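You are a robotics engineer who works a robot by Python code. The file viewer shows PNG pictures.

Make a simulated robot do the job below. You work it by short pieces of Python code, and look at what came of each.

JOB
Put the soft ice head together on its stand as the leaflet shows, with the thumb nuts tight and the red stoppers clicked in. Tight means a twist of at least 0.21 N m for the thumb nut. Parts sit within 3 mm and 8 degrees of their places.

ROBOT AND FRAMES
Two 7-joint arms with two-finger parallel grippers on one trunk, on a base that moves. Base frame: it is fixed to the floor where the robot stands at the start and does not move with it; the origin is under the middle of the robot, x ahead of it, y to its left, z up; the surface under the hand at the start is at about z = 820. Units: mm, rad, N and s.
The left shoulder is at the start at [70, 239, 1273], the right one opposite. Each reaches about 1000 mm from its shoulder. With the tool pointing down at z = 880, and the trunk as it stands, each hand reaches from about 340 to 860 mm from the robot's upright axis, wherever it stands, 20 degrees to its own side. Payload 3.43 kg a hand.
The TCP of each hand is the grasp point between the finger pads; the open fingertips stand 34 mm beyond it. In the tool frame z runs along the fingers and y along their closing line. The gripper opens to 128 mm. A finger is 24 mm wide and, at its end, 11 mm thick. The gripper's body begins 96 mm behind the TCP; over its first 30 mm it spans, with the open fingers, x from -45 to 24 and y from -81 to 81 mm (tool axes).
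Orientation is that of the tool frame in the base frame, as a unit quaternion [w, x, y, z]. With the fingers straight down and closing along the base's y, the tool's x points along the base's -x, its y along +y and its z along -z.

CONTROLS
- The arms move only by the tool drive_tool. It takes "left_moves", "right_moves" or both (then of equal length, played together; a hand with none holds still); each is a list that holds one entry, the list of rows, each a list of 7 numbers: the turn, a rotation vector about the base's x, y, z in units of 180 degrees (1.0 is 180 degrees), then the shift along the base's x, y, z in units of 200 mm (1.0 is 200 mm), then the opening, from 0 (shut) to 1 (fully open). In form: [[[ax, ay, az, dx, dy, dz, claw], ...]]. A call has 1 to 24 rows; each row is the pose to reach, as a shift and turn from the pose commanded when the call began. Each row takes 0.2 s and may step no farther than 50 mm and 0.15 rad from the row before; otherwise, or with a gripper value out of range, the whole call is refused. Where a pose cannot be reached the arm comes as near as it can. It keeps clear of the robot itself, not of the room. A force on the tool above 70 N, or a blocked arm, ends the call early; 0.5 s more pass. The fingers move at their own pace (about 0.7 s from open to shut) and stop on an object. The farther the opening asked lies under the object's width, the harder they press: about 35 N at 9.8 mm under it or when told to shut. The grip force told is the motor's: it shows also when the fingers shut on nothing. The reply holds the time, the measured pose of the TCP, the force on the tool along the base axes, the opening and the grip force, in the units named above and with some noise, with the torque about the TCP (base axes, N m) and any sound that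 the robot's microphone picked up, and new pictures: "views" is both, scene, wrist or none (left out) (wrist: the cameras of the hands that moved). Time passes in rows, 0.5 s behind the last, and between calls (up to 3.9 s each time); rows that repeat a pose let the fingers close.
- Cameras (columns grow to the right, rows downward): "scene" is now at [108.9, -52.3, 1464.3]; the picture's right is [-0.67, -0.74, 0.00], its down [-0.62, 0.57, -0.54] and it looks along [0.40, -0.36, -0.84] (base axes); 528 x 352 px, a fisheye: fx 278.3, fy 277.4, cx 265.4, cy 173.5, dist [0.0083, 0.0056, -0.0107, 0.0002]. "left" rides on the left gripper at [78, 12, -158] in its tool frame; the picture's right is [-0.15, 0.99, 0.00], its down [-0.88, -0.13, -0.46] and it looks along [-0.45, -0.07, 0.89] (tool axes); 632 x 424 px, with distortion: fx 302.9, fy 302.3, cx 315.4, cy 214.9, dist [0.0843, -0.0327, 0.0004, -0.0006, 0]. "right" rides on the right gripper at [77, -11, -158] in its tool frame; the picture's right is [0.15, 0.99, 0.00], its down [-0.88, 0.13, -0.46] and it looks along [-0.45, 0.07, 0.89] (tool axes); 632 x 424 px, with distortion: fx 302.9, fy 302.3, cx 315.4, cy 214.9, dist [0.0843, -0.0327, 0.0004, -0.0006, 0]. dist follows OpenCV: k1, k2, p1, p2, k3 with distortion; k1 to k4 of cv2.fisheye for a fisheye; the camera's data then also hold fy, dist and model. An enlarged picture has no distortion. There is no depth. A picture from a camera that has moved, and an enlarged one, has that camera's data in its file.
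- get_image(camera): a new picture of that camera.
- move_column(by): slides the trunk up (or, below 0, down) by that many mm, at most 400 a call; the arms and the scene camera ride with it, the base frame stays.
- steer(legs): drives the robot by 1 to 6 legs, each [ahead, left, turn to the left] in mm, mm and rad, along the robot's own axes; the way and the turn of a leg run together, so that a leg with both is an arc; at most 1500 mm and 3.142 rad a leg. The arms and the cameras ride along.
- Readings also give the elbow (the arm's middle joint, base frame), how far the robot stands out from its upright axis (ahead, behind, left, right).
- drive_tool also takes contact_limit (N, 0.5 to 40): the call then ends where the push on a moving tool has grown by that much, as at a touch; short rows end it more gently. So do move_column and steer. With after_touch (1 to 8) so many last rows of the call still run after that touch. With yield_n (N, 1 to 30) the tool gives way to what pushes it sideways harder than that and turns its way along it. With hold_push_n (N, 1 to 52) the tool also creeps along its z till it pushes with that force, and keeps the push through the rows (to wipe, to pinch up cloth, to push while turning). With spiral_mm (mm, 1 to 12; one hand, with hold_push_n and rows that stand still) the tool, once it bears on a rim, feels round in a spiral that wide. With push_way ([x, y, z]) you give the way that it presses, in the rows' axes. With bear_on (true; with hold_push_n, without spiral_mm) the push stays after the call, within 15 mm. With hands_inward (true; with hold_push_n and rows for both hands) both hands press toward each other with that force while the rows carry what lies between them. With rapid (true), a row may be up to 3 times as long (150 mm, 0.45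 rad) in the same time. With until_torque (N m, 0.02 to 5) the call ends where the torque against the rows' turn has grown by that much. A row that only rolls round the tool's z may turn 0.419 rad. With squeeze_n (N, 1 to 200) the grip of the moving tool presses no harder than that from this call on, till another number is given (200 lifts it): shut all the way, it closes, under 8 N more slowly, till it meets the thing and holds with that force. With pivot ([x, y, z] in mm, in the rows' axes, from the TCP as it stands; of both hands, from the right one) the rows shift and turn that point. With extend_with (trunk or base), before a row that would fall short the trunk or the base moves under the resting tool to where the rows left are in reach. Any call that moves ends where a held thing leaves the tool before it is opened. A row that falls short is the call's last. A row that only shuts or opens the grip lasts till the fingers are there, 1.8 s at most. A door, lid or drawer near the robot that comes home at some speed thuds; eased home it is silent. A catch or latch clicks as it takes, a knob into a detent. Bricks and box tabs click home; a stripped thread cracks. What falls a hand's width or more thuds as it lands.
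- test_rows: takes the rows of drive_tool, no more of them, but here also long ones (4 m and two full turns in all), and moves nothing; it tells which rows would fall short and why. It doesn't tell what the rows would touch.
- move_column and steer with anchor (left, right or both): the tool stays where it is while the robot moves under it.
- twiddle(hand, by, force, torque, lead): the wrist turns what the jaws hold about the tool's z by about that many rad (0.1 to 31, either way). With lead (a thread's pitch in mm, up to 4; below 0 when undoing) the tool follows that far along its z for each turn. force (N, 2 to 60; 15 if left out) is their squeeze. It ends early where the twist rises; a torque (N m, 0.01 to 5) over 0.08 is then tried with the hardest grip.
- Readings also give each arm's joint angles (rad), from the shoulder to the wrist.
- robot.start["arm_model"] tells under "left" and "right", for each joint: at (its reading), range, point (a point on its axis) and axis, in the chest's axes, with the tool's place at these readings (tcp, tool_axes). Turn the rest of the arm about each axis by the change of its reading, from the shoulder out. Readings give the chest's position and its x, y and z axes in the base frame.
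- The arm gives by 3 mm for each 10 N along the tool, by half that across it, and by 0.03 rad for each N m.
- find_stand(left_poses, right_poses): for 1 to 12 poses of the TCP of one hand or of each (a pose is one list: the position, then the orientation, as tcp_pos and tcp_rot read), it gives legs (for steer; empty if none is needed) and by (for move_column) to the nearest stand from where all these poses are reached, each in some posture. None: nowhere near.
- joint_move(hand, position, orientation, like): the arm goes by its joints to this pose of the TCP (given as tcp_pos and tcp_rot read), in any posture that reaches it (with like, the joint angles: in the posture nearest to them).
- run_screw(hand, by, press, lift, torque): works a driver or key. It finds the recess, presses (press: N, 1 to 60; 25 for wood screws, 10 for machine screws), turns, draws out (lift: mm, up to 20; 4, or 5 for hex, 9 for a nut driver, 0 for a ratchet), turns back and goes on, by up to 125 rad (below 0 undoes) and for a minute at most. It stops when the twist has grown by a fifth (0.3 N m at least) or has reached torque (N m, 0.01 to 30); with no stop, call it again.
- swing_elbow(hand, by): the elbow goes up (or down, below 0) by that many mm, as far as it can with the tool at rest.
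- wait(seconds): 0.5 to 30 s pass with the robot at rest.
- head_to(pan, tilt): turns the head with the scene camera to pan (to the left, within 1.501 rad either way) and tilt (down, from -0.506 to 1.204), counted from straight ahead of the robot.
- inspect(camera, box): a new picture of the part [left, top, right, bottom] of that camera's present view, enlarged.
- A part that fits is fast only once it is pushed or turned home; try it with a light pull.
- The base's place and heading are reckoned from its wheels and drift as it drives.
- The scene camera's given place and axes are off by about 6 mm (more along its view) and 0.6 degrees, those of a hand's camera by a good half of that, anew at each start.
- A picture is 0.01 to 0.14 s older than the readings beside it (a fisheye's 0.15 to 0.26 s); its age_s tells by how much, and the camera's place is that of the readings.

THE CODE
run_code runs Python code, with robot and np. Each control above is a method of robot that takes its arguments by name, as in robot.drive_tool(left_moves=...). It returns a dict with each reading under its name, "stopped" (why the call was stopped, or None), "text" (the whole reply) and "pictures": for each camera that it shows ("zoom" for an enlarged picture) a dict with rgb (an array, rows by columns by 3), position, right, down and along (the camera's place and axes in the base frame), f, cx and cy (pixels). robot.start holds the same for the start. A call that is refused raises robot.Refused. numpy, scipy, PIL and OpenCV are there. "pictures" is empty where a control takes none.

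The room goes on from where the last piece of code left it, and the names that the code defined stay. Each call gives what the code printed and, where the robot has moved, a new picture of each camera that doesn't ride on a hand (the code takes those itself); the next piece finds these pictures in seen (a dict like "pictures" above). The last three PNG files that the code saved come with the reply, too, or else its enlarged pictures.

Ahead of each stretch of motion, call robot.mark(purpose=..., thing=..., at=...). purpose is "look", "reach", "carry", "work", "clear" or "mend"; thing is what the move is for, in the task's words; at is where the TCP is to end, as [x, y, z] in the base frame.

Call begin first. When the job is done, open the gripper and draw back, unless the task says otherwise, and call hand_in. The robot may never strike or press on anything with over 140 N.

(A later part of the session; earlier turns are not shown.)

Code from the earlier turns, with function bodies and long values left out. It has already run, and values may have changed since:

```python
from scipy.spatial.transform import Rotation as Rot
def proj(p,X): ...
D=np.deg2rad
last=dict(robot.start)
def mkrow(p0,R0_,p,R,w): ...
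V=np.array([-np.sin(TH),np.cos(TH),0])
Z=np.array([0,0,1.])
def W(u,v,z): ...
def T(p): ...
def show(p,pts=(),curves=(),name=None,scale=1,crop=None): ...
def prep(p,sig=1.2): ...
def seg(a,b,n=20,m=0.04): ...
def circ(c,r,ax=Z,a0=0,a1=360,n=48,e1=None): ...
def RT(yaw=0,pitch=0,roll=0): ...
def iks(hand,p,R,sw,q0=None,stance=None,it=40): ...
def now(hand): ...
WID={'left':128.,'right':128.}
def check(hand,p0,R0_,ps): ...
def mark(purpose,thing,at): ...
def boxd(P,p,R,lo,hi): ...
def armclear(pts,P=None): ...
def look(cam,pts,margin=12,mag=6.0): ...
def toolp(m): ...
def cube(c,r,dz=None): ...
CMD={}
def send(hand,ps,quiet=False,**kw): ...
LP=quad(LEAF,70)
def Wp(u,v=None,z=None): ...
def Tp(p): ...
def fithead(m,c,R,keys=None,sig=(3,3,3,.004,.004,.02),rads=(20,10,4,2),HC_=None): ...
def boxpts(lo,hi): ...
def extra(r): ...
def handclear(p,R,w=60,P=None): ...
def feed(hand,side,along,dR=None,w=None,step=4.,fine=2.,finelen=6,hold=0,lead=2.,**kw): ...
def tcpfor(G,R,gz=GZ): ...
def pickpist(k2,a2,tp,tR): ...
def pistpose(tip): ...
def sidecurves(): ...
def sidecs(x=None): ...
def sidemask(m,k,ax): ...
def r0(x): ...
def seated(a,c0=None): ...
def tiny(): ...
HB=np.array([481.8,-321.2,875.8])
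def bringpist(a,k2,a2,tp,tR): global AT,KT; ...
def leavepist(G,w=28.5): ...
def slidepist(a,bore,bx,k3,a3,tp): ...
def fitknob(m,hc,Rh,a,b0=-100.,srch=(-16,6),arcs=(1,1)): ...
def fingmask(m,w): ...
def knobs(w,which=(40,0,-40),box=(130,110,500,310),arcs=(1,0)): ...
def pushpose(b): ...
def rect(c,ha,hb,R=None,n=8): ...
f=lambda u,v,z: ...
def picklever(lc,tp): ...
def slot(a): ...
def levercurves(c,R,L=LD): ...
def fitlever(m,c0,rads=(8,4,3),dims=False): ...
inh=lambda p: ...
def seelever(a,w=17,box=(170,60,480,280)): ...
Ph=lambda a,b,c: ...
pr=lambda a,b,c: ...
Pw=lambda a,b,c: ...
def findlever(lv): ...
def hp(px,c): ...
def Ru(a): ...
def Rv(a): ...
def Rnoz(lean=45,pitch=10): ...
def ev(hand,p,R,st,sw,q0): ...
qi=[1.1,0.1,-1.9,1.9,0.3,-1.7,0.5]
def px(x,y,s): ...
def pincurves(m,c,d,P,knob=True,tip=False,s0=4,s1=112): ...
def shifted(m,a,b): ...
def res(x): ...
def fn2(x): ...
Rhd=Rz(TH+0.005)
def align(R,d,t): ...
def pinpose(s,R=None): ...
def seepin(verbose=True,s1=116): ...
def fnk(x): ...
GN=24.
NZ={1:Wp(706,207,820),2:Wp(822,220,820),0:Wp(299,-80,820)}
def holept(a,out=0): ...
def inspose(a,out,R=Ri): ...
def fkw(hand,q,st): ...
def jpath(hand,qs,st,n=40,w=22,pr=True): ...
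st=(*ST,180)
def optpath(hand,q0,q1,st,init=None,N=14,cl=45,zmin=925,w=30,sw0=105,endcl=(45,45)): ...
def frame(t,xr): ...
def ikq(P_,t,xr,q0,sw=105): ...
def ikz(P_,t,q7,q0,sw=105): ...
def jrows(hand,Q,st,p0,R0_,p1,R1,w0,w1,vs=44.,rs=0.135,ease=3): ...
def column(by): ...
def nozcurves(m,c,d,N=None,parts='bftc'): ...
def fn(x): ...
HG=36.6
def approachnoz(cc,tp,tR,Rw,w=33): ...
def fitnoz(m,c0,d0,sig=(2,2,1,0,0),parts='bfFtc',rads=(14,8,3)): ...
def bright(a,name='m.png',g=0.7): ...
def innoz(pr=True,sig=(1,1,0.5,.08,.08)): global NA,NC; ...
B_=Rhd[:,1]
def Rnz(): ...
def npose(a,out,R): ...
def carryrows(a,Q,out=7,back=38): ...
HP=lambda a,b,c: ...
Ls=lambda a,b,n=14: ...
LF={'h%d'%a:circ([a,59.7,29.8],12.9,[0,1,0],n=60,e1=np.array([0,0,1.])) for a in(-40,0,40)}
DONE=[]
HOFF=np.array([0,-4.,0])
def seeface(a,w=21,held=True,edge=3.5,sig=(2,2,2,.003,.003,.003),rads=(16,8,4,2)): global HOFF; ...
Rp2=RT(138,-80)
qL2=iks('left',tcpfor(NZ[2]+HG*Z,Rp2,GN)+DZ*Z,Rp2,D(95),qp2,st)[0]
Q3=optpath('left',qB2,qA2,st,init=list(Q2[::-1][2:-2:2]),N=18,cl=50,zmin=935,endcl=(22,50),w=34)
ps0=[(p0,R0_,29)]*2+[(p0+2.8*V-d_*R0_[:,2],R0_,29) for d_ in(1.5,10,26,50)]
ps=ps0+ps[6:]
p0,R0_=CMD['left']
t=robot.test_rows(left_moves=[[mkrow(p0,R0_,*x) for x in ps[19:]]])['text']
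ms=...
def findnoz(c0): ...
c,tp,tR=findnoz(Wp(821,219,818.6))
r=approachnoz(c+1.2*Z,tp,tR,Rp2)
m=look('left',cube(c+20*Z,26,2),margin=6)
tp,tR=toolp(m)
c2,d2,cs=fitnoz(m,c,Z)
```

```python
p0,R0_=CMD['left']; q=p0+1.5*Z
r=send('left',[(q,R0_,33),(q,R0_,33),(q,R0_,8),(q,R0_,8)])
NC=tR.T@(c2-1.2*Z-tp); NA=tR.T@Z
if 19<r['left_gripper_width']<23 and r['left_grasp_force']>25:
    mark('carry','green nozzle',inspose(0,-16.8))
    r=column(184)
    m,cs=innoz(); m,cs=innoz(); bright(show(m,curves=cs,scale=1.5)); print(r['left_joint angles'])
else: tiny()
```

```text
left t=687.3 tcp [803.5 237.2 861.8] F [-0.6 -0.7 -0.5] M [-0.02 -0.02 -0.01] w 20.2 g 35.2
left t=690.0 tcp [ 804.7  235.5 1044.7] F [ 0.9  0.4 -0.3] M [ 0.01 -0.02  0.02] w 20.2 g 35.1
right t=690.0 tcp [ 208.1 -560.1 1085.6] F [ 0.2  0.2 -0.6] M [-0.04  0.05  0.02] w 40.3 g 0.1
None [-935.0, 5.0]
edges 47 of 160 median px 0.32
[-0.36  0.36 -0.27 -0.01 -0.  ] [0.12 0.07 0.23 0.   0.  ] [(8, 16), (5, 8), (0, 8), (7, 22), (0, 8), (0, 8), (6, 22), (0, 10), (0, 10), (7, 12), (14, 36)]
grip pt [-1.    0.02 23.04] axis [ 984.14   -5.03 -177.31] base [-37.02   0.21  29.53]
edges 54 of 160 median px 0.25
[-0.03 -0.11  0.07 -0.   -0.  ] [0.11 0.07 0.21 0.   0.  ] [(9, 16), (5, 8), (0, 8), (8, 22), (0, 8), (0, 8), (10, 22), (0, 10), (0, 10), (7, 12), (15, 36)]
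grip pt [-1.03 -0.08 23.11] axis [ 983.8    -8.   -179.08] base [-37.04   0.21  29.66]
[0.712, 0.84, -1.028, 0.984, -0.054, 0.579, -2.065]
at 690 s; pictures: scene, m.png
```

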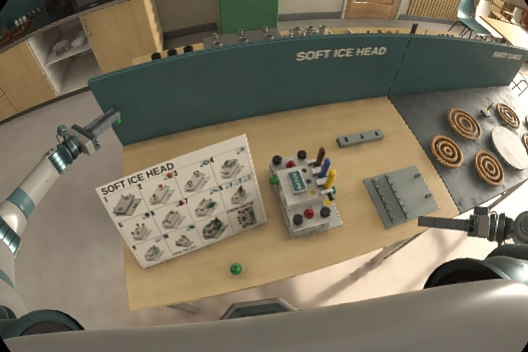

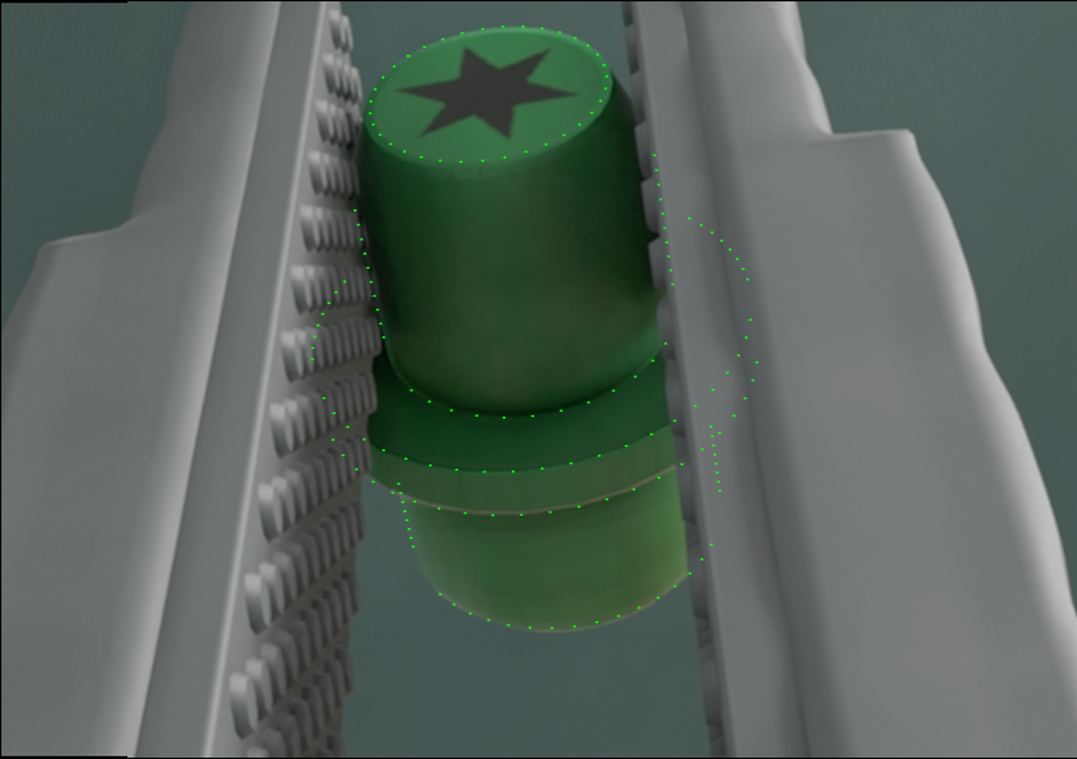

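```python
NA=np.array([NA[0],-0.003,NA[2]]); NA/=np.linalg.norm(NA)
def npose(a,out,R): return holept(a,out)-R@NC+W(-0.3,-3.1,0.3)
def plancarry(a,q0,init,back=26,out=6,zmin=935,N=18):
    R=Rnz(); ph=npose(a,out,R); pb=ph-60*R[:,2]-5*V; ph=ph-back*R[:,2]; p0,R0_=CMD['left']
    qB=iks('left',pb,R,D(100),qi,st)[0]
    Q=optpath('left',q0,qB,st,init=init,N=N,cl=50,zmin=zmin,endcl=(50,25),w=22); jpath('left',Q,st,n=50,pr=False)
    ps=jrows('left',Q,st,p0,R0_,pb,R,8,8,ease=2); ps=ps[:-2]+[(ph+(pb-ph)*f,R,8) for f in(0.9,0.4,0.1,0)]
    for i,(p,R,w) in enumerate(ps):
        pp,RR=(p0,R0_) if i==0 else ps[i-1][:2]
        print(i,Tp(p).round(),Tp(p+R@NC).round(),'%.0f %.3f'%(np.linalg.norm(p-pp),Rot.from_matrix(R@RR.T).magnitude()),[int(v) for k,v in handclear(p+3.5*V,R,10).items()],boxd(LP,p+R@NC+3.5*V,R,[0,-17,-20],[43,17,17]).round())
    return ps,Q
ps,Q4=plancarry(0,qL2,list(Q3[::-1][2:-2:2]))
print(check('left',*CMD['left'],ps)); tiny()
```

```text
0 [ 802.  243. 1044.] [ 818.  227. 1002.] 7 0.045 [211, 150, 173, 146] 284.0
1 [ 798.  255. 1038.] [812. 240. 995.] 14 0.090 [208, 148, 174, 144] 284.0
2 [ 790.  273. 1029.] [800. 258. 985.] 22 0.134 [204, 142, 175, 142] 280.0
3 [ 778.  290. 1019.] [784. 275. 975.] 23 0.134 [198, 134, 176, 139] 273.0
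4 [ 763.  306. 1008.] [766. 290. 964.] 24 0.134 [192, 126, 176, 136] 264.0
5 [744. 321. 998.] [744. 304. 954.] 26 0.134 [184, 118, 176, 133] 254.0
6 [722. 333. 987.] [719. 316. 944.] 27 0.134 [176, 110, 175, 129] 242.0
7 [698. 344. 977.] [691. 325. 934.] 29 0.134 [168, 103, 172, 124] 229.0
8 [670. 352. 968.] [661. 332. 926.] 30 0.134 [159, 96, 168, 119] 213.0
9 [640. 358. 959.] [628. 337. 918.] 32 0.134 [150, 90, 163, 113] 196.0
10 [607. 361. 951.] [592. 338. 912.] 34 0.134 [141, 83, 156, 107] 176.0
11 [572. 361. 945.] [554. 337. 908.] 36 0.134 [130, 77, 148, 102] 154.0
12 [534. 357. 940.] [515. 332. 905.] 38 0.134 [120, 68, 140, 97] 131.0
13 [494. 350. 937.] [473. 323. 904.] 41 0.134 [109, 58, 131, 92] 107.0
14 [453. 336. 936.] [430. 308. 905.] 43 0.133 [94, 52, 121, 87] 84.0
15 [413. 318. 935.] [388. 289. 907.] 44 0.123 [76, 53, 109, 82] 65.0
16 [376. 295. 936.] [349. 266. 910.] 44 0.112 [61, 53, 99, 78] 59.0
17 [343. 266. 936.] [315. 237. 912.] 44 0.095 [60, 49, 89, 77] 66.0
18 [324. 227. 937.] [295. 199. 913.] 43 0.061 [58, 55, 72, 79] 65.0
19 [324. 184. 937.] [295. 156. 911.] 44 0.039 [60, 63, 51, 87] 67.0
20 [331. 141. 936.] [304. 113. 908.] 44 0.056 [58, 68, 55, 94] 63.0
21 [340.  98. 935.] [316.  70. 906.] 44 0.071 [54, 73, 65, 102] 59.0
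22 [348.  55. 935.] [326.  26. 904.] 44 0.081 [52, 81, 77, 112] 56.0
23 [353.  11. 935.] [335. -19. 904.] 44 0.092 [52, 91, 92, 125] 54.0
24 [358. -32. 935.] [344. -65. 903.] 44 0.108 [53, 102, 108, 138] 54.0
25 [364. -75. 935.] [ 356. -110.  904.] 43 0.128 [53, 114, 125, 150] 52.0
26 [ 372. -112.  936.] [ 369. -149.  907.] 38 0.134 [51, 123, 139, 159] 49.0
27 [ 384. -142.  940.] [ 386. -180.  912.] 32 0.134 [47, 129, 149, 164] 43.0
28 [ 397. -167.  945.] [ 405. -207.  921.] 29 0.134 [42, 133, 156, 167] 37.0
29 [ 411. -190.  953.] [ 423. -231.  933.] 28 0.134 [38, 137, 161, 168] 32.0
30 [ 426. -211.  961.] [ 442. -253.  945.] 27 0.134 [34, 139, 162, 166] 28.0
31 [ 437. -212.  949.] [ 454. -254.  933.] 17 0.000 [18, 123, 146, 151] 16.0
32 [ 444. -212.  942.] [ 461. -254.  926.] 10 0.000 [10, 113, 137, 141] 13.0
33 [ 447. -212.  940.] [ 463. -254.  924.] 3 0.000 [7, 110, 134, 138] 12.0
every row is in reach
at 690 s; pictures: scene, none.png
```

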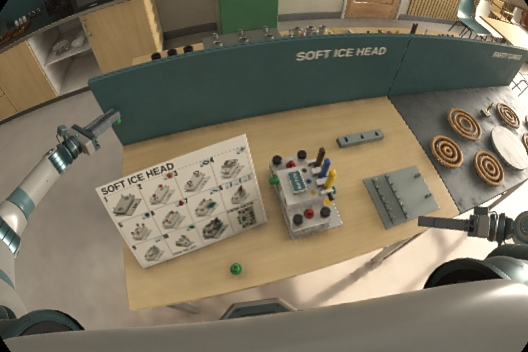

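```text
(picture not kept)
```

```python
p0,R0_=CMD['left']
t=robot.test_rows(left_moves=[[mkrow(p0,R0_,*x) for x in ps[:18]]])['text']; print(t)
if 'every row' in t:
    r=send('left',ps[:18]); print(r['left_joint angles'],Tp(r['left_elbow']))
    p0,R0_=CMD['left']; t=robot.test_rows(left_moves=[[mkrow(p0,R0_,*x) for x in ps[18:]]])['text']; print(t)
    q=np.array(r['left_joint angles'])
    if 'every row' in t and not r['stopped'] and q[5]<0 and abs(q[4])<2:
        r=send('left',ps[18:]); print(r['left_joint angles'],Tp(r['left_elbow']))
        m,hc,Rh,b,tp,tR=seeface(0)
```

```text
every row is in reach
left t=694.3 tcp [344.4 263.5 938.1] F [-0.2  0.5  0.1] M [-0.01  0.03 -0.03] w 20.2 g 34.8
[1.304, 1.19, -2.19, 2.14, 1.131, -1.0, -1.065] [ 294.89  507.21 1384.9 ]
every row is in reach
left t=698.5 tcp [ 447.8 -212.4  940. ] F [ 0.3 -0.4  1.1] M [0.01 0.04 0.  ] w 20.2 g 35.6
[0.906, 0.133, -1.937, 1.873, 0.023, -1.623, 0.452] [ 410.13  132.87 1181.6 ]
edges 60 of 572 median px 0.20
head [ 482.63 -325.06  876.18] yaw 0.48 tilt mrad [-4.57 -0.52] sd [0.37 0.23 0.29 1.54 0.99 0.94]
{'h-40': (2, 60), 'top': (7, 60), 'bot': (24, 90), 'seam': (4, 90), 'e1': (4, 12), 'e2': (5, 8), 'bt': (14, 20)}
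base end from hole [-18.75  11.84  18.97] axis mrad [-0.7   0.28]
at 699 s; pictures: scene, m.png
```

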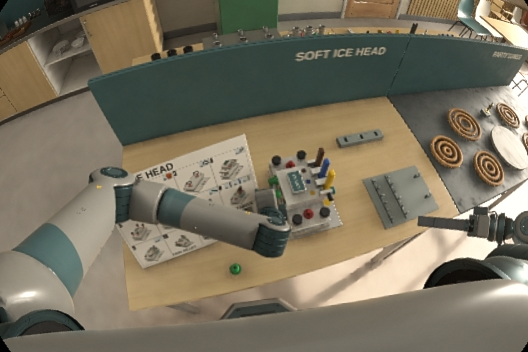

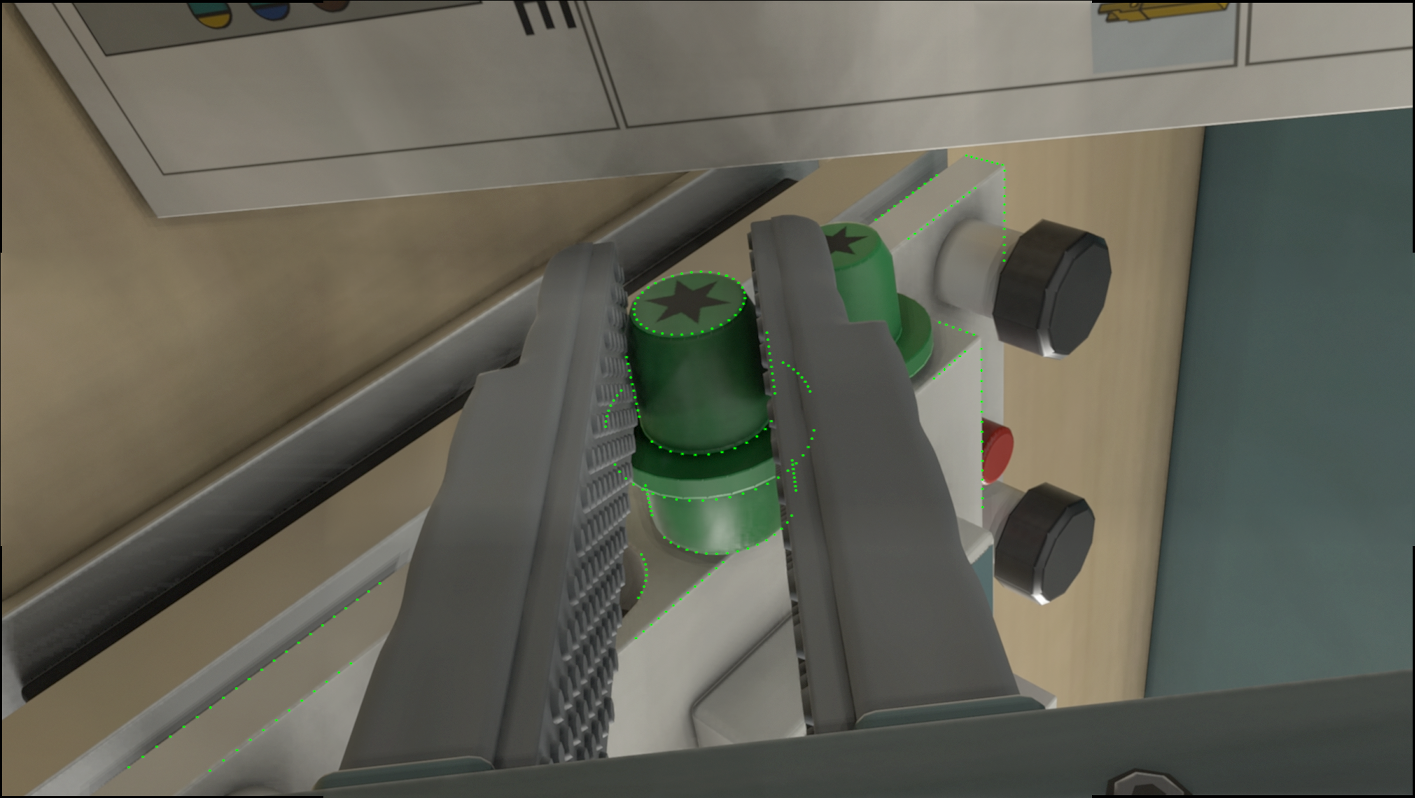

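```python
def tohole(b,out=4.):
    p0,R0_=CMD['left']
    ps=[(p0+Rh@np.array([f*(-b[0]),g*(out-b[1]),f*(-b[2])]),R0_,8) for f,g in((0.08,0.3),(0.3,0.6),(0.58,0.8),(0.83,0.93),(0.97,1),(1,1))]
    r=send('left',ps,contact_limit=4); print(r['stopped']); return r
r=tohole(b)
m,hc,Rh,b,tp,tR=seeface(0)
```

```text
left t=700.4 tcp [ 466.6 -218.5  918.9] F [ 0.2 -0.2  0. ] M [ 0.01  0.03 -0.01] w 20.2 g 35.6
None
edges 50 of 572 median px 0.21
head [ 483.45 -325.06  876.62] yaw 0.49 tilt mrad [-5.41  2.39] sd [0.25 0.17 0.21 1.65 1.26 1.34]
{'h-40': (1, 60), 'h0': (6, 60), 'top': (5, 60), 'bot': (19, 90), 'seam': (1, 90), 'bv': (1, 20), 'e1': (4, 12), 'bt': (13, 20)}
base end from hole [ 0.67  4.38 -0.9 ] axis mrad [-1.11  3.53]
at 700 s; pictures: scene, m.png
```

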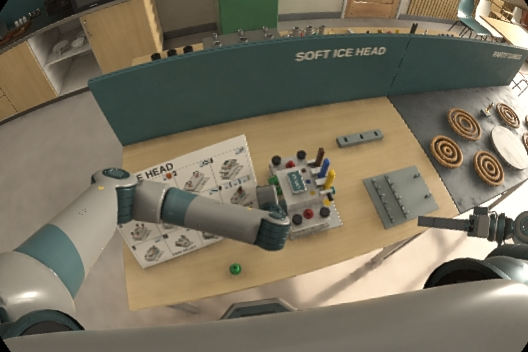

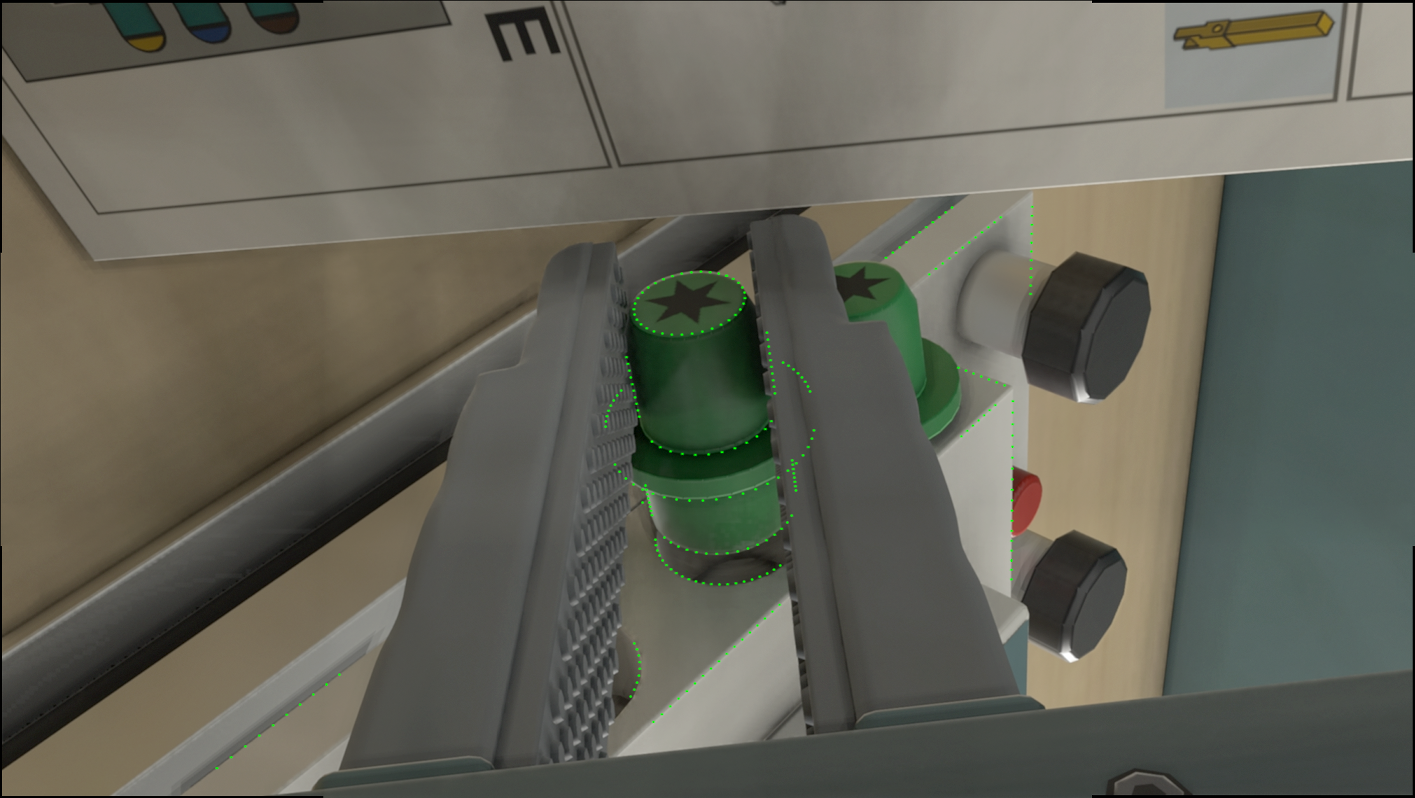

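```python
mark('work','green nozzle',now('left')[0]-21.2*B_)
r=feed('left',Rh@[-0.75,0,1.0],-23.3*B_,step=2.5,fine=1.5,finelen=6,lead=1.,contact_limit=4); print(r['stopped']); extra(r)
m,hc,Rh,b,tp,tR=seeface(0)
if b[1]<-14:
    r=send('left',[(*CMD['left'],8)]*4,hold_push_n=10,push_way=[float(v) for v in -B_]); extra(r); print(r.get('heard'),T(r['left_ft_force']))
    m,hc,Rh,b,tp,tR=seeface(0)
```

```text
left t=701.7 tcp [ 466.2 -220.6  921.5] F [ 0.6  0.1 -0.7] M [0.04 0.   0.05] w 20.2 g 34.9
  NOTE: stopped in row 4 (left hand): the force on the tool changed by as much as was asked; the commanded pose now lies on the row's line, as far along as th {}
   at [ 465.1 -221.8  921.4]
stopped in row 4 (left hand): the force on the tool changed by as much as was asked; the commanded pose now lies on the row's line, as far along as the tool got
["left joints allow a turn about the tool's z of: [4.189, -3.665]", "stopped in row 4 (left hand): the force on the tool changed by as much as was asked; the commanded pose now lies on the row's line, as far along as the tool got"]
edges 53 of 572 median px 0.15
head [ 481.54 -325.66  875.61] yaw 0.49 tilt mrad [-4.3   3.26] sd [0.21 0.15 0.21 1.55 1.   1.03]
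{'h-40': (1, 60), 'h0': (4, 60), 'top': (10, 60), 'bot': (20, 90), 'bv': (1, 20), 'e1': (4, 12), 'e2': (1, 8), 'bt': (12, 20)}
base end from hole [0.55 2.54 0.23] axis mrad [-1.31  4.97]
at 702 s; pictures: scene, m.png
```

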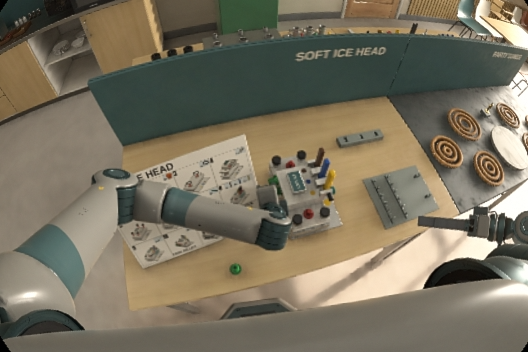

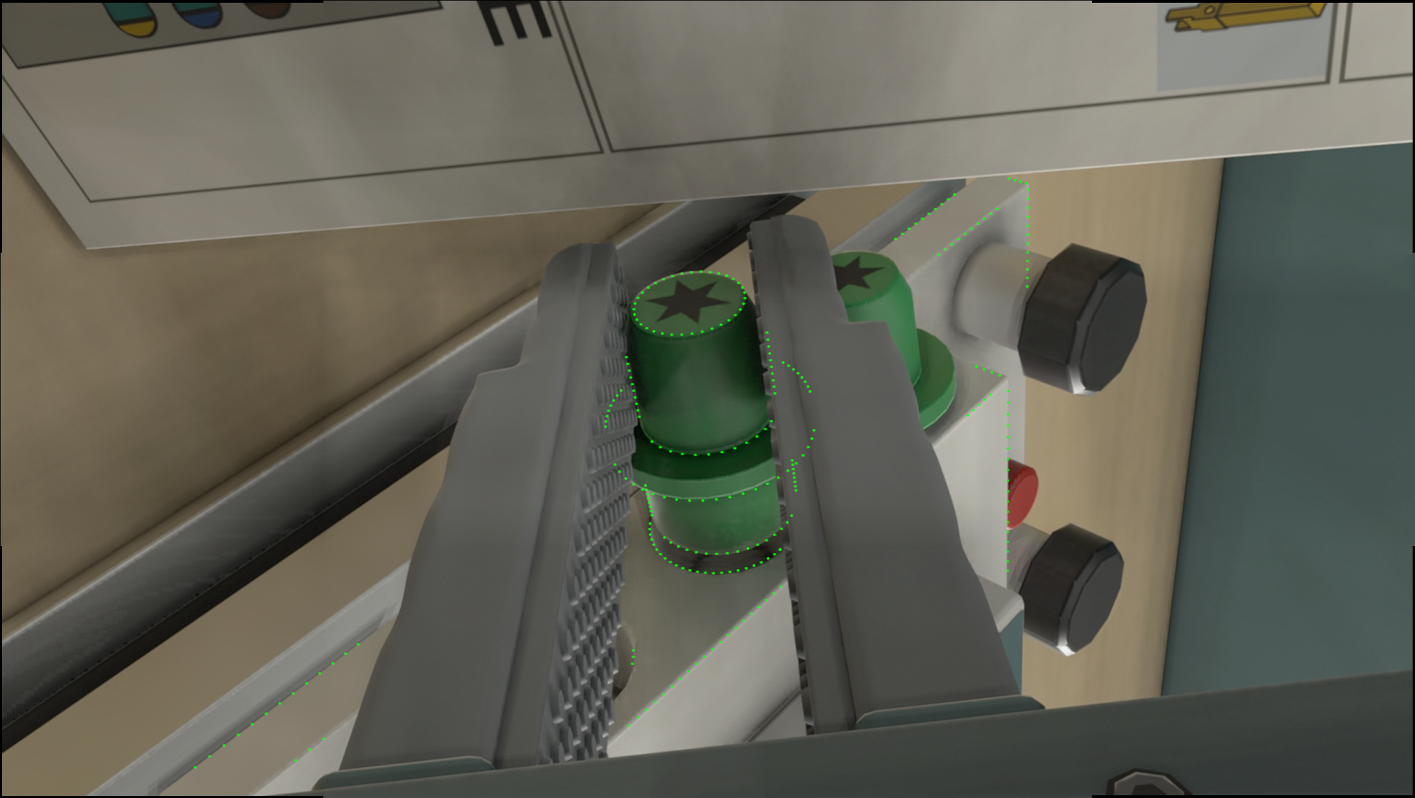

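```python
ms=look('scene',cube(holept(0,8),40,1),margin=0); prep(ms)
hs,Rs_,cs=fithead(ms,Wp(HB)+W(0,-3,0),Rhd,keys=['dot0','dot1','dot2','lab-1','lab1','labf','labb'],sig=(3,3,0.3,.001,.001,.003),rads=(14,6,3))
uv=proj(ms,holept(0,5))*6
a=show(ms,scale=6,curves=[hs+LF['h0']@Rs_.T,hs+LF['top']@Rs_.T],crop=(int(uv[0]-350),int(uv[1]-450),int(uv[0]+350),int(uv[1]+350))); bright(a,'z.png')
mz=look('left',cube(holept(0,3)+W(*HOFF),18,1),margin=1); bright(show(mz,scale=2.2),'m.png',0.6)
```

```text
edges 111 of 136 median px 0.22
head [ 481.64 -324.43  875.72] yaw 0.26 tilt mrad [ 0.09 -0.51] sd [0.19 0.13 0.29 0.98 0.97 1.98]
at 702 s; pictures: z.png, m.png
```

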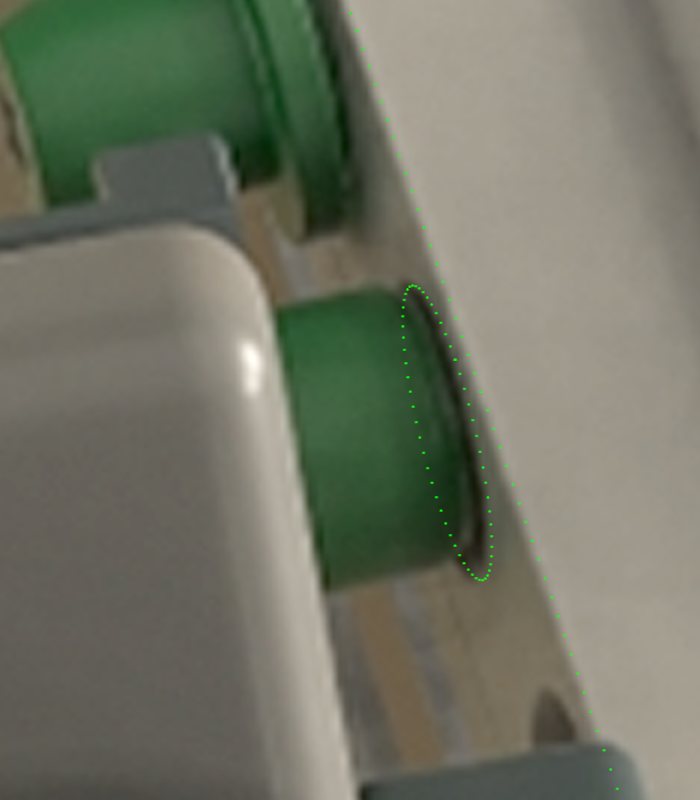

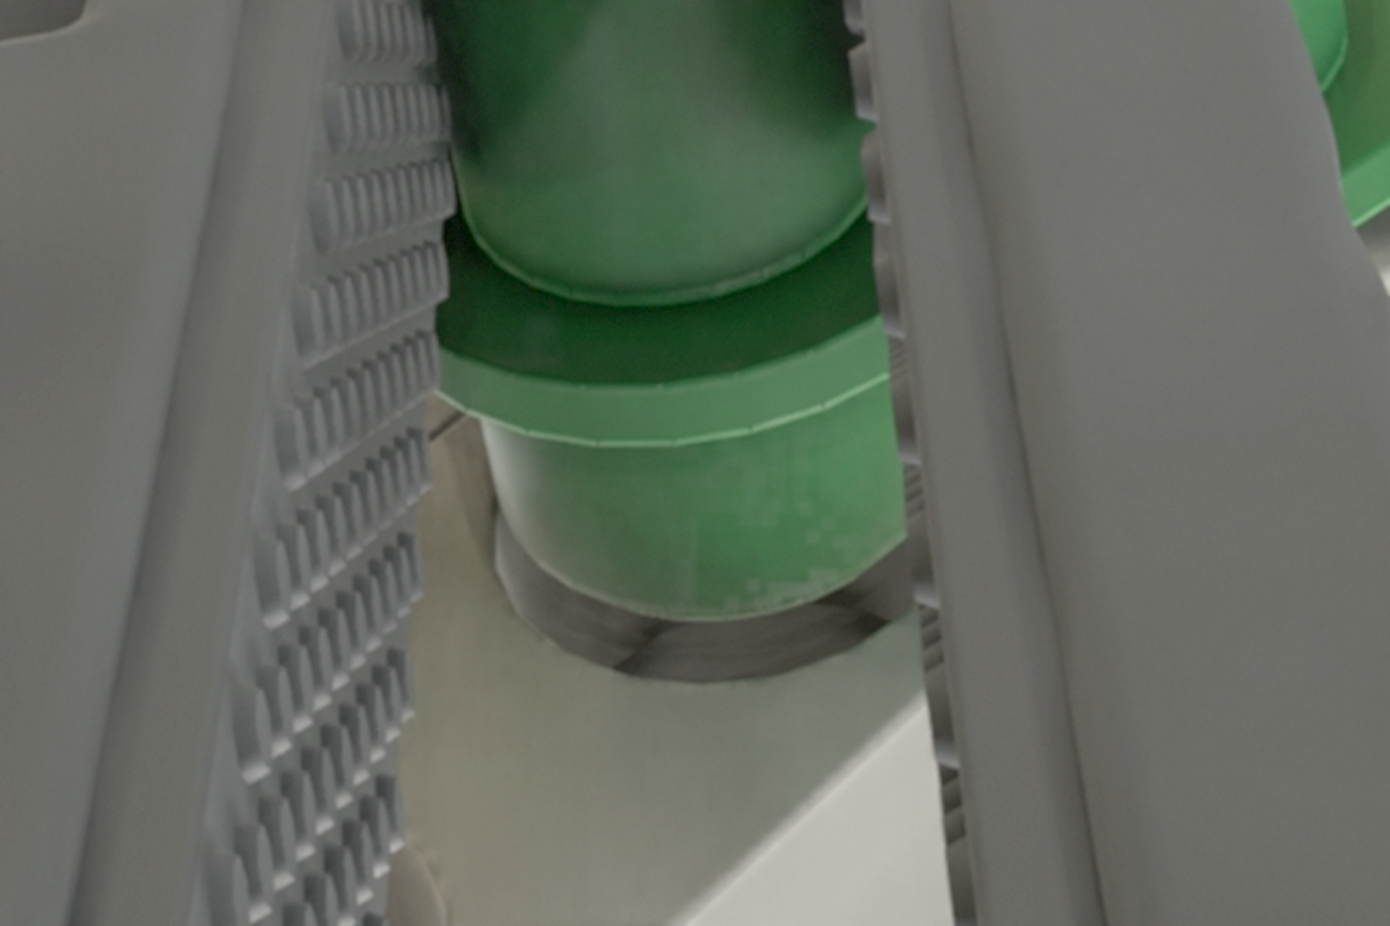

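```python
p0,R0_=CMD['left']; q=p0+Rh@[-1.2,0,0.2]
ps=[(q,R0_,8)]*2+[(q-B_*d_,R0_,8) for d_ in(1.5,3,5,7.5,10,12.5,15,17,18.5,20,21.5)]
r=send('left',ps,contact_limit=4); print(r['stopped'])
m,hc,Rh,b,tp,tR=seeface(0)
if b[1]<-14:
    r=send('left',[(*CMD['left'],8)]*4,hold_push_n=10,push_way=[float(v) for v in -B_]); extra(r); print(r.get('heard'),T(r['left_ft_force']))
    m,hc,Rh,b,tp,tR=seeface(0)
```

```text
left t=704.7 tcp [ 464.8 -239.1  921.1] F [ 1.2 -0.1 -0.3] M [0.01 0.03 0.04] w 20.2 g 35.0
  NOTE: stopped in row 13 (left hand): the force on the tool changed by as much as was asked; the commanded pose now lies on the row's line, as far along as t {}
stopped in row 13 (left hand): the force on the tool changed by as much as was asked; the commanded pose now lies on the row's line, as far along as the tool got
edges 53 of 572 median px 0.21
head [ 481.99 -325.32  875.74] yaw 0.49 tilt mrad [-4.1   0.49] sd [0.42 0.23 0.29 1.84 0.96 0.9 ]
{'top': (1, 60), 'bot': (23, 90), 'seam': (2, 90), 'e1': (6, 12), 'e2': (3, 8), 'bt': (17, 20), 'labb': (1, 20)}
base end from hole [ -1.   -15.59   1.14] axis mrad [-0.43  2.14]
left t=705.7 tcp [ 464.8 -239.3  921.1] F [-0.1 10.3  5.7] M [ 0.06 -0.05  0.02] w 20.2 g 35.1
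["left joints allow a turn about the tool's z of: [4.189, -3.491]"]
None [-0.11 10.31  5.7 ]
edges 56 of 572 median px 0.18
head [ 481.52 -324.34  876.3 ] yaw 0.38 tilt mrad [-4.01 -0.04] sd [0.17 0.17 0.17 2.47 1.17 1.03]
{'bot': (30, 90), 'seam': (4, 90), 'fv': (1, 20), 'fe': (2, 20), 'e1': (6, 12), 'e2': (5, 8), 'bt': (7, 20), 'lab1': (1, 12)}
base end from hole [ -0.55 -15.94   0.64] axis mrad [-5.13  6.32]
at 706 s; pictures: scene, m.png
```

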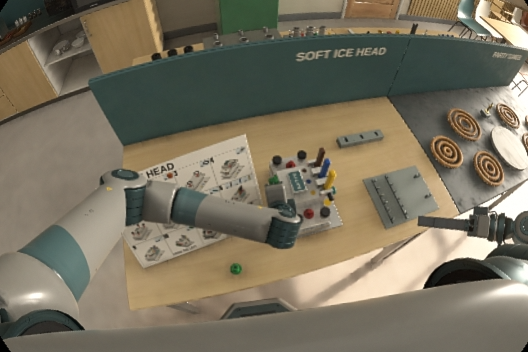

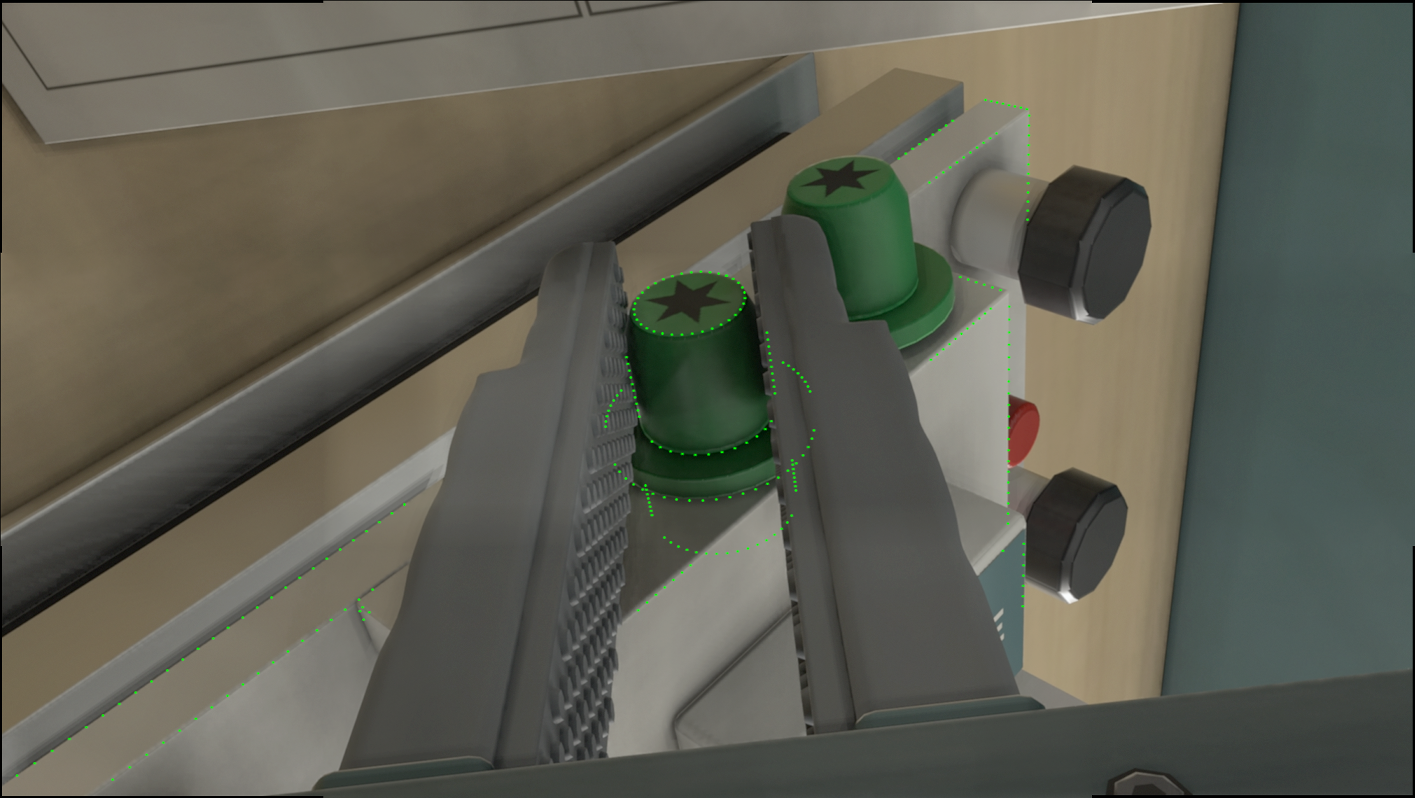

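```python
DONE.append(0)
NZ[0]=Wp(299,-80,819)
p0,R0_=CMD['left']; pb=p0-70*R0_[:,2]+3*V
qn=np.array(last['left_joint angles']); qB2=iks('left',pb,R0_,D(95),qn,st)[0]; print(qn,qB2)
for psi in(95,110,125,140):
    R=RT(psi,-80); g=tcpfor(NZ[0]+HG*Z,R,GN); h_=tcpfor(NZ[0]+HG*Z,R,GN+50)
    print('psi',psi,'rot',np.rad2deg(Rot.from_matrix(R@R0_.T).magnitude()).round(),{k:int(v) for k,v in handclear(h_,R,42).items()})
    for sw in(50,75,100,125):
        for q0 in([0.3,0.7,-1.5,1.7,0.,0.4,-2.4],):
            q,e,m_,pts=iks('left',h_,R,D(sw),q0,st); print('   ',sw,q,round(e,3),Tp(pts[3]).round(),int(min(armclear(pts).values())))
    print('   ',robot.test_rows(left_moves=[[mkrow(p0,R0_,*x) for x in[(pb,R0_,30),(h_+80*Z,R,40),(h_,R,40),(g,R,40)]]])['text'])
tiny()
```

```text
[ 0.89  0.08 -1.91  1.74  0.03 -1.55  0.43] [ 0.99  0.05 -2.01  1.97  0.11 -1.75  0.56]
psi 95 rot 145.0 {'fing': 74, 'body': 41, 'cam': 106, 'wrist': 65}
    50 [-0.33  0.53 -0.39  1.62 -1.1   0.95 -2.  ] 0.001 [  15.  357. 1084.] 65
    75 [-0.13  0.76 -0.85  1.62 -0.62  0.69 -2.31] 0.0 [  94.  419. 1121.] 65
    100 [ 0.24  0.87 -1.46  1.62  0.1   0.6  -2.88] 0.0 [ 194.  438. 1159.] 65
    125 [ 0.65  0.82 -2.1   1.62  0.77  0.75 -3.39] 0.0 [ 293.  412. 1190.] 65
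    every row is in reach
psi 110 rot 135.0 {'fing': 85, 'body': 85, 'cam': 153, 'wrist': 118}
    50 [-0.49  0.51 -0.39  1.71 -0.95  0.68 -2.16] 0.0 [ -45.  354. 1098.] 133
    75 [-0.28  0.75 -0.83  1.71 -0.24  0.47 -2.71] 0.0 [  44.  420. 1124.] 133
    100 [ 0.1   0.87 -1.44  1.71  0.66  0.55 -3.44] 0.0 [ 152.  441. 1149.] 133
    125 [ 0.53  0.81 -2.09  1.71  1.17  0.84 -3.79] 0.0 [ 260.  414. 1168.] 133
    every row is in reach
psi 125 rot 126.0 {'fing': 98, 'body': 133, 'cam': 199, 'wrist': 171}
    50 [-0.57  0.51 -0.52  1.76 -0.38  0.41 -2.72] 0.0 [ -73.  356. 1111.] 201
    75 [-0.32  0.73 -0.99  1.76  0.66  0.47 -3.61] 0.0 [  26.  414. 1122.] 201
    100 [ 0.08  0.81 -1.59  1.76  1.21  0.77 -3.98] 0.0 [ 142.  425. 1131.] 201
    125 [ 0.47  0.72 -2.19  1.76  1.5   1.13 -4.08] 0.0 [ 250.  385. 1138.] 194
    every row is in reach
psi 140 rot 117.0 {'fing': 112, 'body': 180, 'cam': 243, 'wrist': 218}
    50 [-0.45  0.59 -0.94  1.77  0.98  0.58 -4.  ] 0.0 [ -33.  373. 1106.] 264
    75 [-0.1   0.7  -1.47  1.77  1.37  0.93 -4.21] 0.0 [  81.  394. 1102.] 264
    100 [ 0.28  0.65 -2.03  1.77  1.61  1.29 -4.24] 0.0 [ 194.  365. 1099.] 237
    125 [ 0.54  0.46 -2.49  1.77  1.84  1.66 -4.18] 0.0 [ 283.  291. 1100.] 147
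    every row is in reach
at 706 s; pictures: scene, none.png
```

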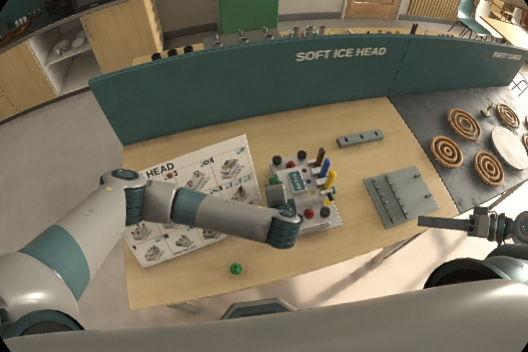

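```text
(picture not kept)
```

```python
Rp0=RT(130,-80); hov0=tcpfor(NZ[0]+HG*Z,Rp0,GN+55)
qA0=iks('left',hov0+30*Z,Rp0,D(95),[0.1,0.8,-1.6,1.76,-1.9,-0.8,-0.85],st)[0]; print(qA0)
Q5=optpath('left',qB2,qA0,st,init=[],N=10,cl=50,zmin=898,endcl=(25,50),w=36,sw0=95); o5=jpath('left',Q5,st,n=40,w=36)
OB={'noz0':np.vstack([circ(NZ[0]+h_*Z,r_) for h_,r_ in((43,9),(22,17))]),
    'head':np.vstack([circ(HP(-105,42,46.2)-3.5*V,16),circ(HP(-88,0,40)-3.5*V,8),seg(HP(-60,59.7,48.3),HP(60,59.7,48.3),40)-3.5*V,seg(HP(-125,59.7,12),HP(-60,59.7,12),20)-3.5*V]),
    'nozs':np.vstack([circ(holept(a_,h_)-3.5*V,r_,B_) for a_ in(0,40) for h_,r_ in((4.5,17),(15,11),(25,9))])}
def lowest(p,R,w): 
    hw=max(64,w/2+17); P=np.vstack([boxpts((-12,-w/2-16,-96),(12,w/2+16,35)),boxpts((-45,-hw,-150),(25,hw,-96))]); return min((p+P@R.T)[:,2].min(),(p-R[:,2]*236)[2]-55)
def report(ps,p0,R0_,held=False):
    for i,(p,R,w) in enumerate(ps):
        pp,RR=(p0,R0_) if i==0 else ps[i-1][:2]
        print(i,Tp(p).round(),'%.0f %.3f'%(np.linalg.norm(p-pp),Rot.from_matrix(R@RR.T).magnitude()),'leaf',int(min(handclear(p+3.5*V,R,w).values())),{k:int(min(handclear(p,R,w-10,P).values())) for k,P in OB.items()},'low',int(lowest(p,R,w)),
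              ({k:int(boxd(P,p+R@NC,R,[0,-17,-22],[43,17,17])) for k,P in OB.items()},Tp(p+R@NC).round()) if held else '')
ps0=[(p0,R0_,28)]*2+[(p0+2*V-d_*R0_[:,2],R0_,28) for d_ in(1.5,10,26,50)]
pj=jrows('left',Q5,st,pb,R0_,hov0+30*Z,Rp0,28,42,ease=2)
ps=ps0+pj[1:-2]+[(hov0+f*Z,Rp0,42) for f in(26,11,3,0)]
report(ps,p0,R0_); print(check('left',p0,R0_,ps)); tiny()
```

```text
[ 0.01  0.83 -1.55  1.88 -1.81 -0.8  -1.01]
{'upper': 73, 'fore': 83, 'fing': 49, 'body': 124, 'cam': 132, 'wrist': 161} (0.26, 6)
   [ 416. -226.  970.] [ 0.7  -0.18 -0.7 ] elb [ 431.   94. 1202.] [ 0.99  0.05 -2.01  1.97  0.11 -1.75  0.56] 49 82
   [ 410. -226.  953.] [ 0.7  -0.29 -0.65] elb [ 409.  130. 1171.] [ 0.89  0.13 -1.99  1.97 -0.09 -1.64  0.4 ] 51 73
   [ 404. -219.  941.] [ 0.71 -0.38 -0.59] elb [ 383.  168. 1144.] [ 0.8   0.21 -1.97  1.97 -0.29 -1.53  0.24] 52 76
   [ 394. -205.  933.] [ 0.73 -0.46 -0.51] elb [ 353.  207. 1122.] [ 0.7   0.3  -1.94  1.97 -0.49 -1.42  0.08] 50 86
   [ 382. -185.  926.] [ 0.74 -0.51 -0.43] elb [ 319.  246. 1106.] [ 0.6   0.38 -1.91  1.97 -0.69 -1.31 -0.08] 49 109
   [ 369. -158.  921.] [ 0.75 -0.55 -0.36] elb [ 284.  285. 1098.] [ 0.5   0.47 -1.86  1.96 -0.88 -1.21 -0.24] 49 144
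   [ 355. -127.  916.] [ 0.76 -0.59 -0.29] elb [ 247.  322. 1096.] [ 0.4   0.56 -1.81  1.94 -1.08 -1.12 -0.4 ] 52 179
   [335. -96. 912.] [ 0.75 -0.62 -0.23] elb [ 211.  357. 1100.] [ 0.3   0.64 -1.75  1.92 -1.28 -1.03 -0.56] 60 201
   [309. -66. 908.] [ 0.73 -0.66 -0.19] elb [ 176.  387. 1109.] [ 0.19  0.71 -1.68  1.91 -1.47 -0.95 -0.73] 78 217
   [277. -40. 904.] [ 0.68 -0.71 -0.17] elb [ 143.  414. 1123.] [ 0.09  0.78 -1.6   1.89 -1.67 -0.86 -0.89] 99 227
   [249. -20. 899.] [ 0.63 -0.75 -0.17] elb [ 120.  433. 1136.] [ 0.01  0.83 -1.55  1.88 -1.81 -0.8  -1.01] 119 236
0 [ 465. -241.  921.] 0 0.000 leaf 28 {'noz0': 135, 'head': 7, 'nozs': 0} low 874 
1 [ 465. -241.  921.] 0 0.000 leaf 28 {'noz0': 135, 'head': 7, 'nozs': 0} low 874 
2 [ 464. -239.  922.] 3 0.000 leaf 26 {'noz0': 135, 'head': 9, 'nozs': 0} low 875 
3 [ 458. -237.  928.] 8 0.000 leaf 26 {'noz0': 138, 'head': 10, 'nozs': 0} low 881 
4 [ 447. -234.  940.] 16 0.000 leaf 28 {'noz0': 145, 'head': 13, 'nozs': 5} low 892 
5 [ 430. -230.  956.] 24 0.000 leaf 35 {'noz0': 151, 'head': 17, 'nozs': 27} low 909 
6 [ 411. -226.  955.] 19 0.133 leaf 49 {'noz0': 134, 'head': 18, 'nozs': 40} low 907 
7 [ 406. -222.  944.] 13 0.133 leaf 50 {'noz0': 109, 'head': 20, 'nozs': 41} low 896 
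8 [ 399. -213.  936.] 14 0.133 leaf 51 {'noz0': 87, 'head': 25, 'nozs': 45} low 889 
9 [ 391. -201.  931.] 15 0.133 leaf 49 {'noz0': 67, 'head': 34, 'nozs': 54} low 885 
10 [ 383. -187.  927.] 17 0.133 leaf 49 {'noz0': 52, 'head': 46, 'nozs': 67} low 880 
11 [ 376. -171.  923.] 18 0.133 leaf 48 {'noz0': 41, 'head': 61, 'nozs': 81} low 877 
12 [ 368. -155.  920.] 18 0.133 leaf 49 {'noz0': 31, 'head': 72, 'nozs': 97} low 874 
13 [ 360. -138.  918.] 19 0.133 leaf 50 {'noz0': 28, 'head': 85, 'nozs': 113} low 872 
14 [ 352. -121.  916.] 19 0.133 leaf 52 {'noz0': 33, 'head': 100, 'nozs': 130} low 866 
15 [ 342. -106.  914.] 18 0.133 leaf 56 {'noz0': 30, 'head': 116, 'nozs': 147} low 861 
16 [332. -91. 912.] 18 0.133 leaf 61 {'noz0': 31, 'head': 130, 'nozs': 165} low 858 
17 [320. -78. 910.] 18 0.133 leaf 68 {'noz0': 32, 'head': 144, 'nozs': 183} low 857 
18 [308. -65. 908.] 18 0.133 leaf 77 {'noz0': 30, 'head': 159, 'nozs': 202} low 857 
19 [294. -53. 906.] 18 0.133 leaf 85 {'noz0': 27, 'head': 176, 'nozs': 221} low 859 
20 [280. -42. 904.] 18 0.133 leaf 95 {'noz0': 25, 'head': 192, 'nozs': 240} low 862 
21 [265. -31. 902.] 19 0.133 leaf 105 {'noz0': 29, 'head': 209, 'nozs': 258} low 866 
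22 [249. -20. 895.] 20 0.133 leaf 115 {'noz0': 40, 'head': 226, 'nozs': 276} low 867 
23 [249. -20. 880.] 15 0.000 leaf 108 {'noz0': 36, 'head': 226, 'nozs': 276} low 852 
24 [249. -20. 872.] 8 0.000 leaf 105 {'noz0': 32, 'head': 226, 'nozs': 277} low 844 
25 [249. -20. 869.] 3 0.000 leaf 105 {'noz0': 31, 'head': 226, 'nozs': 277} low 841 
every row is in reach
at 706 s; pictures: scene, none.png
```

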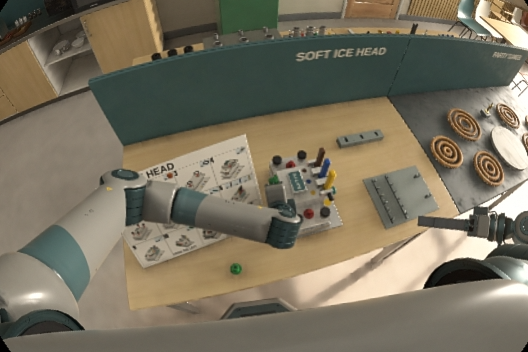

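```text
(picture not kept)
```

```python
mark('clear','green nozzle',ps[5][0])
r=send('left',ps[:2],quiet=True); print(r['left_gripper_width'])
mark('reach','green nozzle',tcpfor(NZ[0]+HG*Z,Rp0,GN))
r=send('left',ps[2:]); print(r['left_joint angles'],Tp(r['left_elbow']))
c,tp,tR=findnoz(NZ[0])
ms=look('scene',Wp(HB)+boxpts((-70,20,0),(70,100,60))@Rhd.T,margin=2); show(ms,name='z.png',scale=1.6)
```

```text
28.2
left t=713.0 tcp [247.4 -22.6 870.3] F [-0.1 -0.8  1.1] M [0.01 0.   0.  ] w 42.3 g 0.1
[0.386, 0.695, -2.115, 1.751, -1.609, -1.18, -0.991] [ 225.23  382.38 1129.2 ]
edges 80 of 160 median px 0.43
[-1.37 -1.15 -0.79  0.    0.  ] [(3, 16), (1, 8), (0, 8), (12, 22), (7, 8), (5, 8), (16, 22), (3, 10), (5, 10), (9, 12), (19, 36)]
nozzle [297.63 -81.15 818.21] grip point in tool [-1.15 -1.93 78.85] axis in tool [ 0.98 -0.   -0.17]
at 713 s; pictures: scene, m.png, z.png
```

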